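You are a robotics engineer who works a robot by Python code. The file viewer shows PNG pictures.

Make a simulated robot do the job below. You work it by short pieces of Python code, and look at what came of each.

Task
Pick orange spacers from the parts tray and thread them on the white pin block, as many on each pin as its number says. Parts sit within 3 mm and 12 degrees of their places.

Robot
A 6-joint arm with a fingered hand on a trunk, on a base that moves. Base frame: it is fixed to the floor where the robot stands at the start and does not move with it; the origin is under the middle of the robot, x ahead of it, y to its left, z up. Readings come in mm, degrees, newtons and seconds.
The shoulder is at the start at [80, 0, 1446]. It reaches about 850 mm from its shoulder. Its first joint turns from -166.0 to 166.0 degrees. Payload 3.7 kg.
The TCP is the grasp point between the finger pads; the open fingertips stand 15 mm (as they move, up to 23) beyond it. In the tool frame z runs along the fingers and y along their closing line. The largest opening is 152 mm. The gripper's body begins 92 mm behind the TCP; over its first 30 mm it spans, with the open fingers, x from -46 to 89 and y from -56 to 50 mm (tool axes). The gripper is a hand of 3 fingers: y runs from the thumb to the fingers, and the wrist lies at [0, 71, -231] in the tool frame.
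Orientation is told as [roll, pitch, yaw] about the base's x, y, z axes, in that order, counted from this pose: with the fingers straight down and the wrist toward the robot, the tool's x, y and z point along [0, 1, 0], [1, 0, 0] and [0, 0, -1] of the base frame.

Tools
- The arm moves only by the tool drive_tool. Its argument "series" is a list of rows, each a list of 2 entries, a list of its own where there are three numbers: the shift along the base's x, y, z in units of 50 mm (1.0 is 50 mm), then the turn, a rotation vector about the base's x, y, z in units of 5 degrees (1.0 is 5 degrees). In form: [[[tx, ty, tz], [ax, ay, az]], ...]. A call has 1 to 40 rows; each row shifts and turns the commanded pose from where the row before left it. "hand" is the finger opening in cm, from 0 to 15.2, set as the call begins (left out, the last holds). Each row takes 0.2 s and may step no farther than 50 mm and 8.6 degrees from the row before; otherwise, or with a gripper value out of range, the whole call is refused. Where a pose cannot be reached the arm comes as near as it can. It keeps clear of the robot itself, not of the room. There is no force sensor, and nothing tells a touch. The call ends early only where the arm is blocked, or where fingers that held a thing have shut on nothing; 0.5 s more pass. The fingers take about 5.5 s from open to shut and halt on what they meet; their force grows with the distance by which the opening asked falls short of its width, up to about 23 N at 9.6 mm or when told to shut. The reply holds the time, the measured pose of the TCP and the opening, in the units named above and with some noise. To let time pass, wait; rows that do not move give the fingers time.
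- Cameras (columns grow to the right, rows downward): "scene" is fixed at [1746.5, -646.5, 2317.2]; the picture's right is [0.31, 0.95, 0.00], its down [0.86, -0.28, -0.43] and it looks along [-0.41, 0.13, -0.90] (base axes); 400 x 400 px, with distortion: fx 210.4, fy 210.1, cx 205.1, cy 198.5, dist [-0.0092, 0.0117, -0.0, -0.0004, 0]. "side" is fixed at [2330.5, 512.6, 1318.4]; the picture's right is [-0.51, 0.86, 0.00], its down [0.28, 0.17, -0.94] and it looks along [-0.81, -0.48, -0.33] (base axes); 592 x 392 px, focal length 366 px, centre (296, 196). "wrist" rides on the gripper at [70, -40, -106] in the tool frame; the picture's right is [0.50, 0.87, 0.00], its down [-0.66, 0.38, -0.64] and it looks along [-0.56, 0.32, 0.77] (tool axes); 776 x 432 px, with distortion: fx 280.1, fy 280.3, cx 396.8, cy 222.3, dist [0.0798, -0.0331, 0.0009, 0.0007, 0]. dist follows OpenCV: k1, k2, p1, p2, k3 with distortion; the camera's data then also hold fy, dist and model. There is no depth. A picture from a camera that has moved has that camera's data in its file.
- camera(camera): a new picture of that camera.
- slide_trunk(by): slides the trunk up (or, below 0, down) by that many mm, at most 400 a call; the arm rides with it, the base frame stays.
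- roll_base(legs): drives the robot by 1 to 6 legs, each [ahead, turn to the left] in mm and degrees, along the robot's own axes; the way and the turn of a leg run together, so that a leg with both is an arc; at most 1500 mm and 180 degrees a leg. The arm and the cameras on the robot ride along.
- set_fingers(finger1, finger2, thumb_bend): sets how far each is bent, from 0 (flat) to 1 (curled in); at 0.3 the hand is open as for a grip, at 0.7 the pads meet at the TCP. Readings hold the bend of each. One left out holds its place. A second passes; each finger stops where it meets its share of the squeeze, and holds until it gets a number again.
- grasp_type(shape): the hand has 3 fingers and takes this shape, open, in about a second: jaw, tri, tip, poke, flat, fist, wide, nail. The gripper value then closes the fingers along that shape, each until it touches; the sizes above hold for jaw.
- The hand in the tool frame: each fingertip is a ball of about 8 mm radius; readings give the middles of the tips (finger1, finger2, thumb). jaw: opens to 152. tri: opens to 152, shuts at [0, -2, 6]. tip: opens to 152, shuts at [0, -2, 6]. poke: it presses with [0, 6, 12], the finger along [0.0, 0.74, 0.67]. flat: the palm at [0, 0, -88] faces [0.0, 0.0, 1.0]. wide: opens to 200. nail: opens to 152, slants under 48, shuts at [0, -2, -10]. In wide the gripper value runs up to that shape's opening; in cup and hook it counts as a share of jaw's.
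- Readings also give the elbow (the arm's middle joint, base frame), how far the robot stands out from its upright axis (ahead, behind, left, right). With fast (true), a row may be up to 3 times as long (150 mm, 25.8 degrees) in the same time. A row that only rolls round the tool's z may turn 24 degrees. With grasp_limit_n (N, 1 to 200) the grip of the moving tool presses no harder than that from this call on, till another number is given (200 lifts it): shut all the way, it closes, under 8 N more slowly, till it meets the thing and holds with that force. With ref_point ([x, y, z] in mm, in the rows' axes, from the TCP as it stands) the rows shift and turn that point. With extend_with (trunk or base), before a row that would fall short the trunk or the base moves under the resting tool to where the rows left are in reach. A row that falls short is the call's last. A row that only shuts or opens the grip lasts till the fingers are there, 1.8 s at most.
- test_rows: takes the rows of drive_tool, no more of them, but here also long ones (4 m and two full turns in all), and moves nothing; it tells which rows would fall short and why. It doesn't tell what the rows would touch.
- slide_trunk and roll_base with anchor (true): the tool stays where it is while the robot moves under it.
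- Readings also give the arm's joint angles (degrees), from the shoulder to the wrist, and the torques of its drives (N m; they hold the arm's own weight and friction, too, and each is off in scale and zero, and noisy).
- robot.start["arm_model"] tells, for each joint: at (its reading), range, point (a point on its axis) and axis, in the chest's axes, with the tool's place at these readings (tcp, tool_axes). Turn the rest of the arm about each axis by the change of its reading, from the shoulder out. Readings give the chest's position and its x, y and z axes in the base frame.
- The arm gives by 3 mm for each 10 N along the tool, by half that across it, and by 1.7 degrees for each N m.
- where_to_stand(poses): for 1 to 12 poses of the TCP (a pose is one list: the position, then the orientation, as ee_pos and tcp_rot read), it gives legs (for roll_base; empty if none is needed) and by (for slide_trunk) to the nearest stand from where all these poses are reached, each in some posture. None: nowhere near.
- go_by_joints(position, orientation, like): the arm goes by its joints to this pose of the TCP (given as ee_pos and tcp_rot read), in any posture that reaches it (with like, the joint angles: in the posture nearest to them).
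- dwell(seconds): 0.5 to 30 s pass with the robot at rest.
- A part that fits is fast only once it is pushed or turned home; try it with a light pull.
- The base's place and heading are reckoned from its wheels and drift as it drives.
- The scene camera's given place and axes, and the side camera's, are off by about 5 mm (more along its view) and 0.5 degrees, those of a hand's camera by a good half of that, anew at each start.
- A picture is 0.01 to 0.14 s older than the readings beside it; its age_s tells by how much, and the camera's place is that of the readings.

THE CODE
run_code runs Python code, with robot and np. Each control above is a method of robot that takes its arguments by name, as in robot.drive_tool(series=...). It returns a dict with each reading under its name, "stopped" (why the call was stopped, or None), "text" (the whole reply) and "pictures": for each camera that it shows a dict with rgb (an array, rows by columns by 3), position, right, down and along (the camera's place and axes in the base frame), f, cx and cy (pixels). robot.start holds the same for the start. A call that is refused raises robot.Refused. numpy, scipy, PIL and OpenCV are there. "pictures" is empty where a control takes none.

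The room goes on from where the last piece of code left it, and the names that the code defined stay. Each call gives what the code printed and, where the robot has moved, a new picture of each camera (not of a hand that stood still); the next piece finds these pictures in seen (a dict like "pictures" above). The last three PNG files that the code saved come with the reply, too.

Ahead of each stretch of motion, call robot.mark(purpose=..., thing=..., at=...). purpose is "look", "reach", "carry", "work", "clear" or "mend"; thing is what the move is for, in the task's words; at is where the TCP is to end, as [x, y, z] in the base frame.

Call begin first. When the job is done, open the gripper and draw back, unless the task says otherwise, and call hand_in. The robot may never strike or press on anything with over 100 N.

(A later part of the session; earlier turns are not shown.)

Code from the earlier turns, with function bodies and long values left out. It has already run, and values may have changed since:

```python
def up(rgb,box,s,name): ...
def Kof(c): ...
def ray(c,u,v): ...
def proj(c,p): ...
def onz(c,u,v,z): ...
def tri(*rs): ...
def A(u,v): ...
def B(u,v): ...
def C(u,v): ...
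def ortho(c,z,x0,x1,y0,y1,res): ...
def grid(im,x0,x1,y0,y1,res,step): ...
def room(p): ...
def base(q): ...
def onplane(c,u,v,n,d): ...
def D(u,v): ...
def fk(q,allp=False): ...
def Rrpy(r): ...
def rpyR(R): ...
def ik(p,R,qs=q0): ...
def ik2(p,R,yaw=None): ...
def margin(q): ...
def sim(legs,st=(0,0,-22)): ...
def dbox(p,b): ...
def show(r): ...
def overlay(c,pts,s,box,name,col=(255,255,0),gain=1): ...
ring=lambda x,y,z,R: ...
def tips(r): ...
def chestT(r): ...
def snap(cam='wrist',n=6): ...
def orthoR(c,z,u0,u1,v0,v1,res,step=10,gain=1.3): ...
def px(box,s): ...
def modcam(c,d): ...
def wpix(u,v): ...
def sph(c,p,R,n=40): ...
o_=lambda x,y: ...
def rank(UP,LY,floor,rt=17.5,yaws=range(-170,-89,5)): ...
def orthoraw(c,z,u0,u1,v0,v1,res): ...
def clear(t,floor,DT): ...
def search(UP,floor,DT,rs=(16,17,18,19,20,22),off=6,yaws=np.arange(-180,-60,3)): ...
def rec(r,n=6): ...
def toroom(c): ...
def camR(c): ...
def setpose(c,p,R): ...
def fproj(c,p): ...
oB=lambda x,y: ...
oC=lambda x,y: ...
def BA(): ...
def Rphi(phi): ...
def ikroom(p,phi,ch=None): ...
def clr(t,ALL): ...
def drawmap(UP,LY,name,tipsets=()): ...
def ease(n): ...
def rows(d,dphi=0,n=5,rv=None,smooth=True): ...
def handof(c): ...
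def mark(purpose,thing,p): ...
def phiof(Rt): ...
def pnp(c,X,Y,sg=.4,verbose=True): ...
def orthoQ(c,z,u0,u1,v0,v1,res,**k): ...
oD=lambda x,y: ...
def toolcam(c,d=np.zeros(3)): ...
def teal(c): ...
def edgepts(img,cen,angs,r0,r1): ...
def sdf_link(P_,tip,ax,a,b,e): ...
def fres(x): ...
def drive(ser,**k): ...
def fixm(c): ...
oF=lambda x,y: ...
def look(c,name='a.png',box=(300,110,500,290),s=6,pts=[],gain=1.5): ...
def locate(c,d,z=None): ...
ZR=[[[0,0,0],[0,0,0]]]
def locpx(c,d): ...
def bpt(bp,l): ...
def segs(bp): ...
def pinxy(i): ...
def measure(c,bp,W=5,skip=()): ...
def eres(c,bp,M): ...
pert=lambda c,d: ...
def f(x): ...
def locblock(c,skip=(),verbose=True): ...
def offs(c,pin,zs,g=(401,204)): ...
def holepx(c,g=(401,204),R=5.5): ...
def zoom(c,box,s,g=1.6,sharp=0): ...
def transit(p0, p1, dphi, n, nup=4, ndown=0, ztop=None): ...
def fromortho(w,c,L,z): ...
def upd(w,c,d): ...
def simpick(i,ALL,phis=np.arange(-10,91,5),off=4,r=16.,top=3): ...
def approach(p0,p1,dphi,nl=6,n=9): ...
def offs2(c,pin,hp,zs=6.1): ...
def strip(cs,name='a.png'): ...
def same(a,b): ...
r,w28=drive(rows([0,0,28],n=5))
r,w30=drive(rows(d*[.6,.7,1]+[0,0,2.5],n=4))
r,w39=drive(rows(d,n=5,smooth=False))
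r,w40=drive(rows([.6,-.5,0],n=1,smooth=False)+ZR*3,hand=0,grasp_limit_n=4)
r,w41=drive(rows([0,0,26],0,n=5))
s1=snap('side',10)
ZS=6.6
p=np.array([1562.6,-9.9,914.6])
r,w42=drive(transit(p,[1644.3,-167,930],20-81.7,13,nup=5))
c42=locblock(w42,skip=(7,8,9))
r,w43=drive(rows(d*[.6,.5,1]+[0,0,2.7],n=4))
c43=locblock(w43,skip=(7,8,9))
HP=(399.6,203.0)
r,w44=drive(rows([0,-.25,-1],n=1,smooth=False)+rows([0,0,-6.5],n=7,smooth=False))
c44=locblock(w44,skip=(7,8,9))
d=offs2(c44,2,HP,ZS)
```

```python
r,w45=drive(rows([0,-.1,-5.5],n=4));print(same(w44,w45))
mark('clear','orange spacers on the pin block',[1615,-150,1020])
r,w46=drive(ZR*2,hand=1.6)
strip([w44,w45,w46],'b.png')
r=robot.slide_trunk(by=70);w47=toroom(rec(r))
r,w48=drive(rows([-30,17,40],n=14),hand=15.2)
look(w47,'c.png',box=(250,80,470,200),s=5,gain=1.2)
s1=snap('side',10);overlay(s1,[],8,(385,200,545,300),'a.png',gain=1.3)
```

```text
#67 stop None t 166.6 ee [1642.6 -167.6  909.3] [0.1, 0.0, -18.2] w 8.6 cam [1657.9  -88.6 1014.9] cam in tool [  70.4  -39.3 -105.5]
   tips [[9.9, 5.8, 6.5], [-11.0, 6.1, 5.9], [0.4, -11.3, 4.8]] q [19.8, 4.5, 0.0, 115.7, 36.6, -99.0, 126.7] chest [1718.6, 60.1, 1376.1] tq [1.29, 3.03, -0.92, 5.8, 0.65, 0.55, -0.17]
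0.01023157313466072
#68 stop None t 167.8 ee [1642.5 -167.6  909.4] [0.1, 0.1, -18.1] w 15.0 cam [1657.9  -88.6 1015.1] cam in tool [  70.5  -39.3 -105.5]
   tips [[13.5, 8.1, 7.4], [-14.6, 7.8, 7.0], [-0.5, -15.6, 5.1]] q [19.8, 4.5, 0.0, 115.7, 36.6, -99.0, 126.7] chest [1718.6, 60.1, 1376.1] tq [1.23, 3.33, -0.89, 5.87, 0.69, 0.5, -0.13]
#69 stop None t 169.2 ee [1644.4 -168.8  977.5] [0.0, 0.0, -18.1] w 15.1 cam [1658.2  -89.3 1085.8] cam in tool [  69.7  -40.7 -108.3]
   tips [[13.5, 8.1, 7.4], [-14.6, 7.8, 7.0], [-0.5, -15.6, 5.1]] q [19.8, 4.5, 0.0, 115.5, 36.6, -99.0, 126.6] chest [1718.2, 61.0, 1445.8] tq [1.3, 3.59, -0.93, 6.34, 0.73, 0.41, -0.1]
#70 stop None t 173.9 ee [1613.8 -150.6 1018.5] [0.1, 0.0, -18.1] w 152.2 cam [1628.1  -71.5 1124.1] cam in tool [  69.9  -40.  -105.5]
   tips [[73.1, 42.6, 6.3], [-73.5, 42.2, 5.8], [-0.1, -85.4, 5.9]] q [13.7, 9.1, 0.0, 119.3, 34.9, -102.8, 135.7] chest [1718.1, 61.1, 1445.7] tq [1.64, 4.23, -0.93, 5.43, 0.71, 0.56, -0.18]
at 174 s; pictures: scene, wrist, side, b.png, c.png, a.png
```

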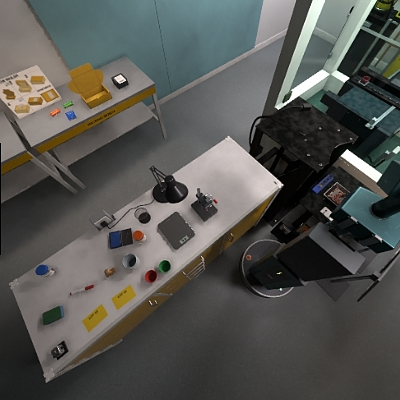

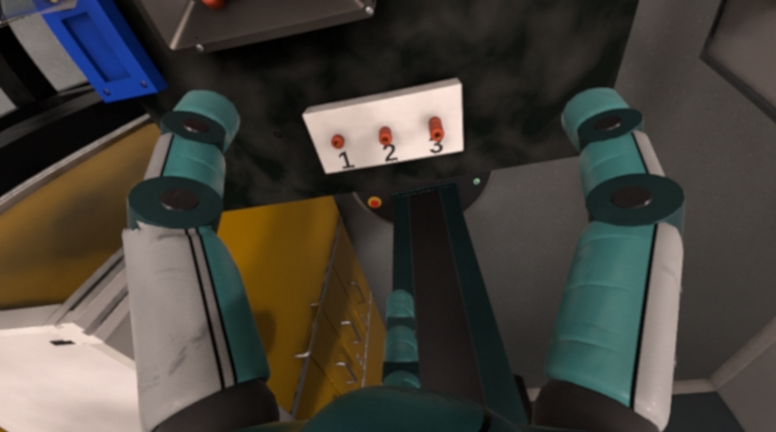

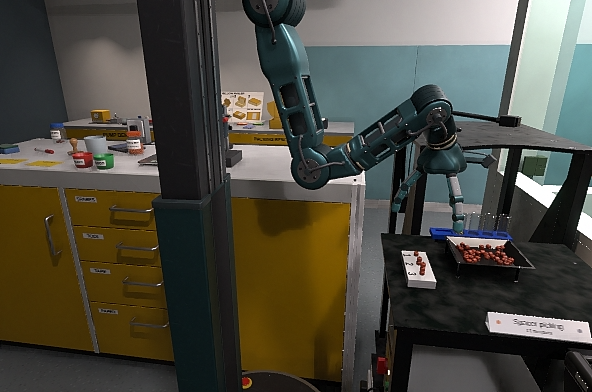

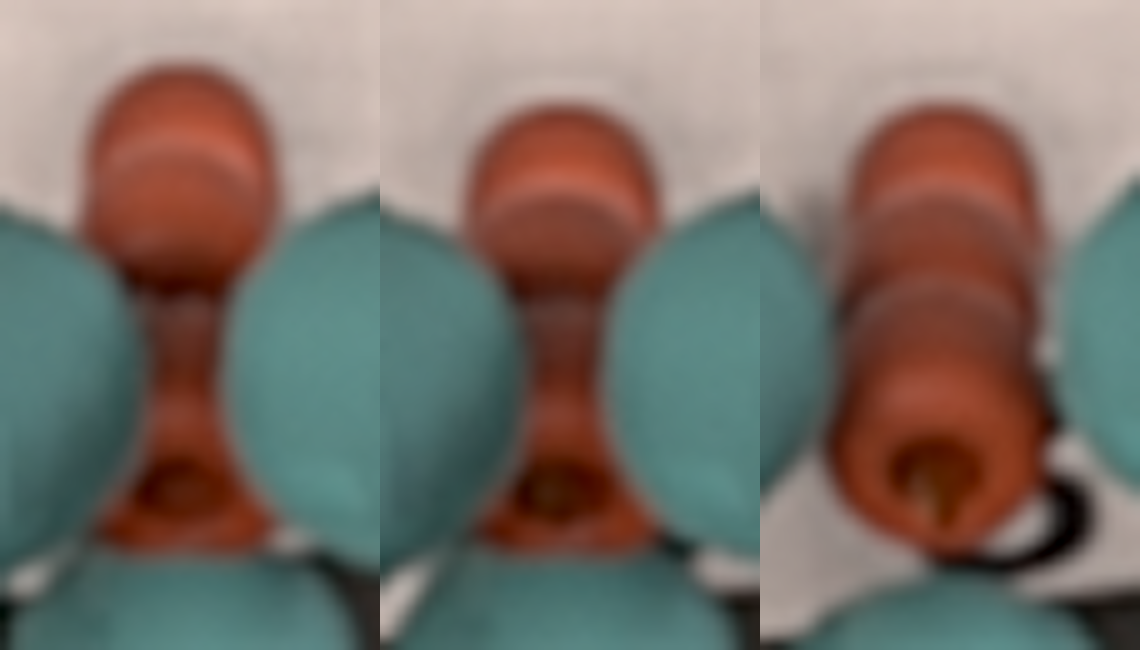

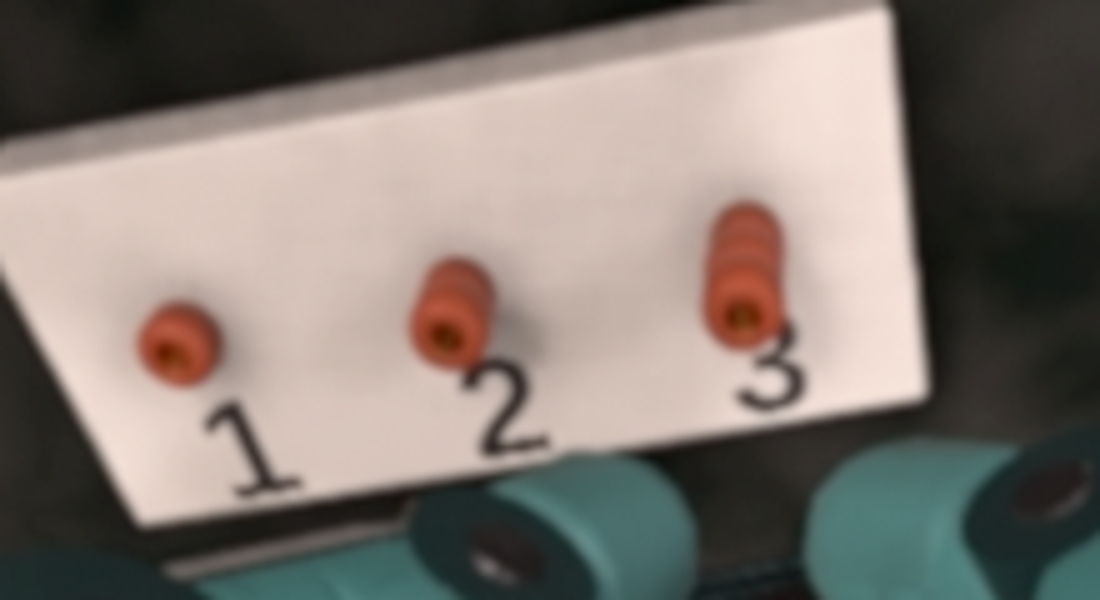

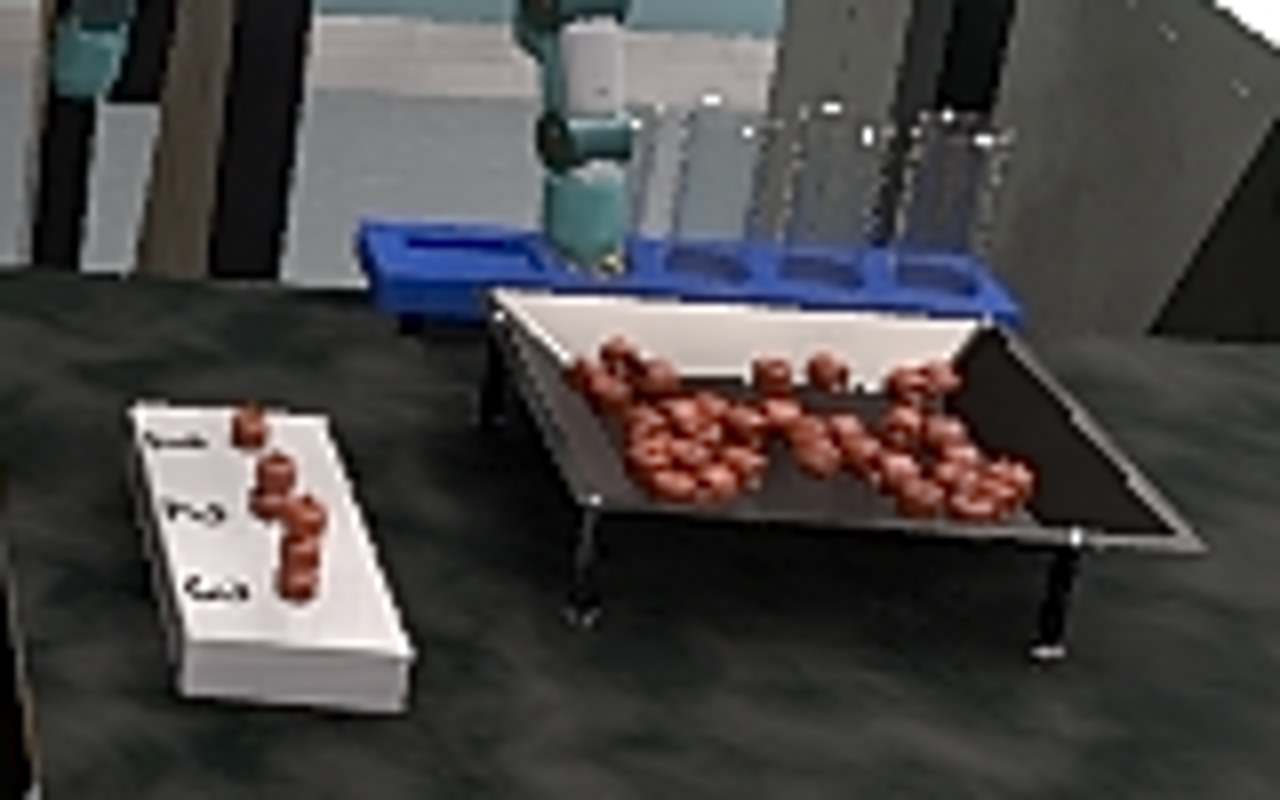

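Request:
hand_in()

```text
Handed in.
```

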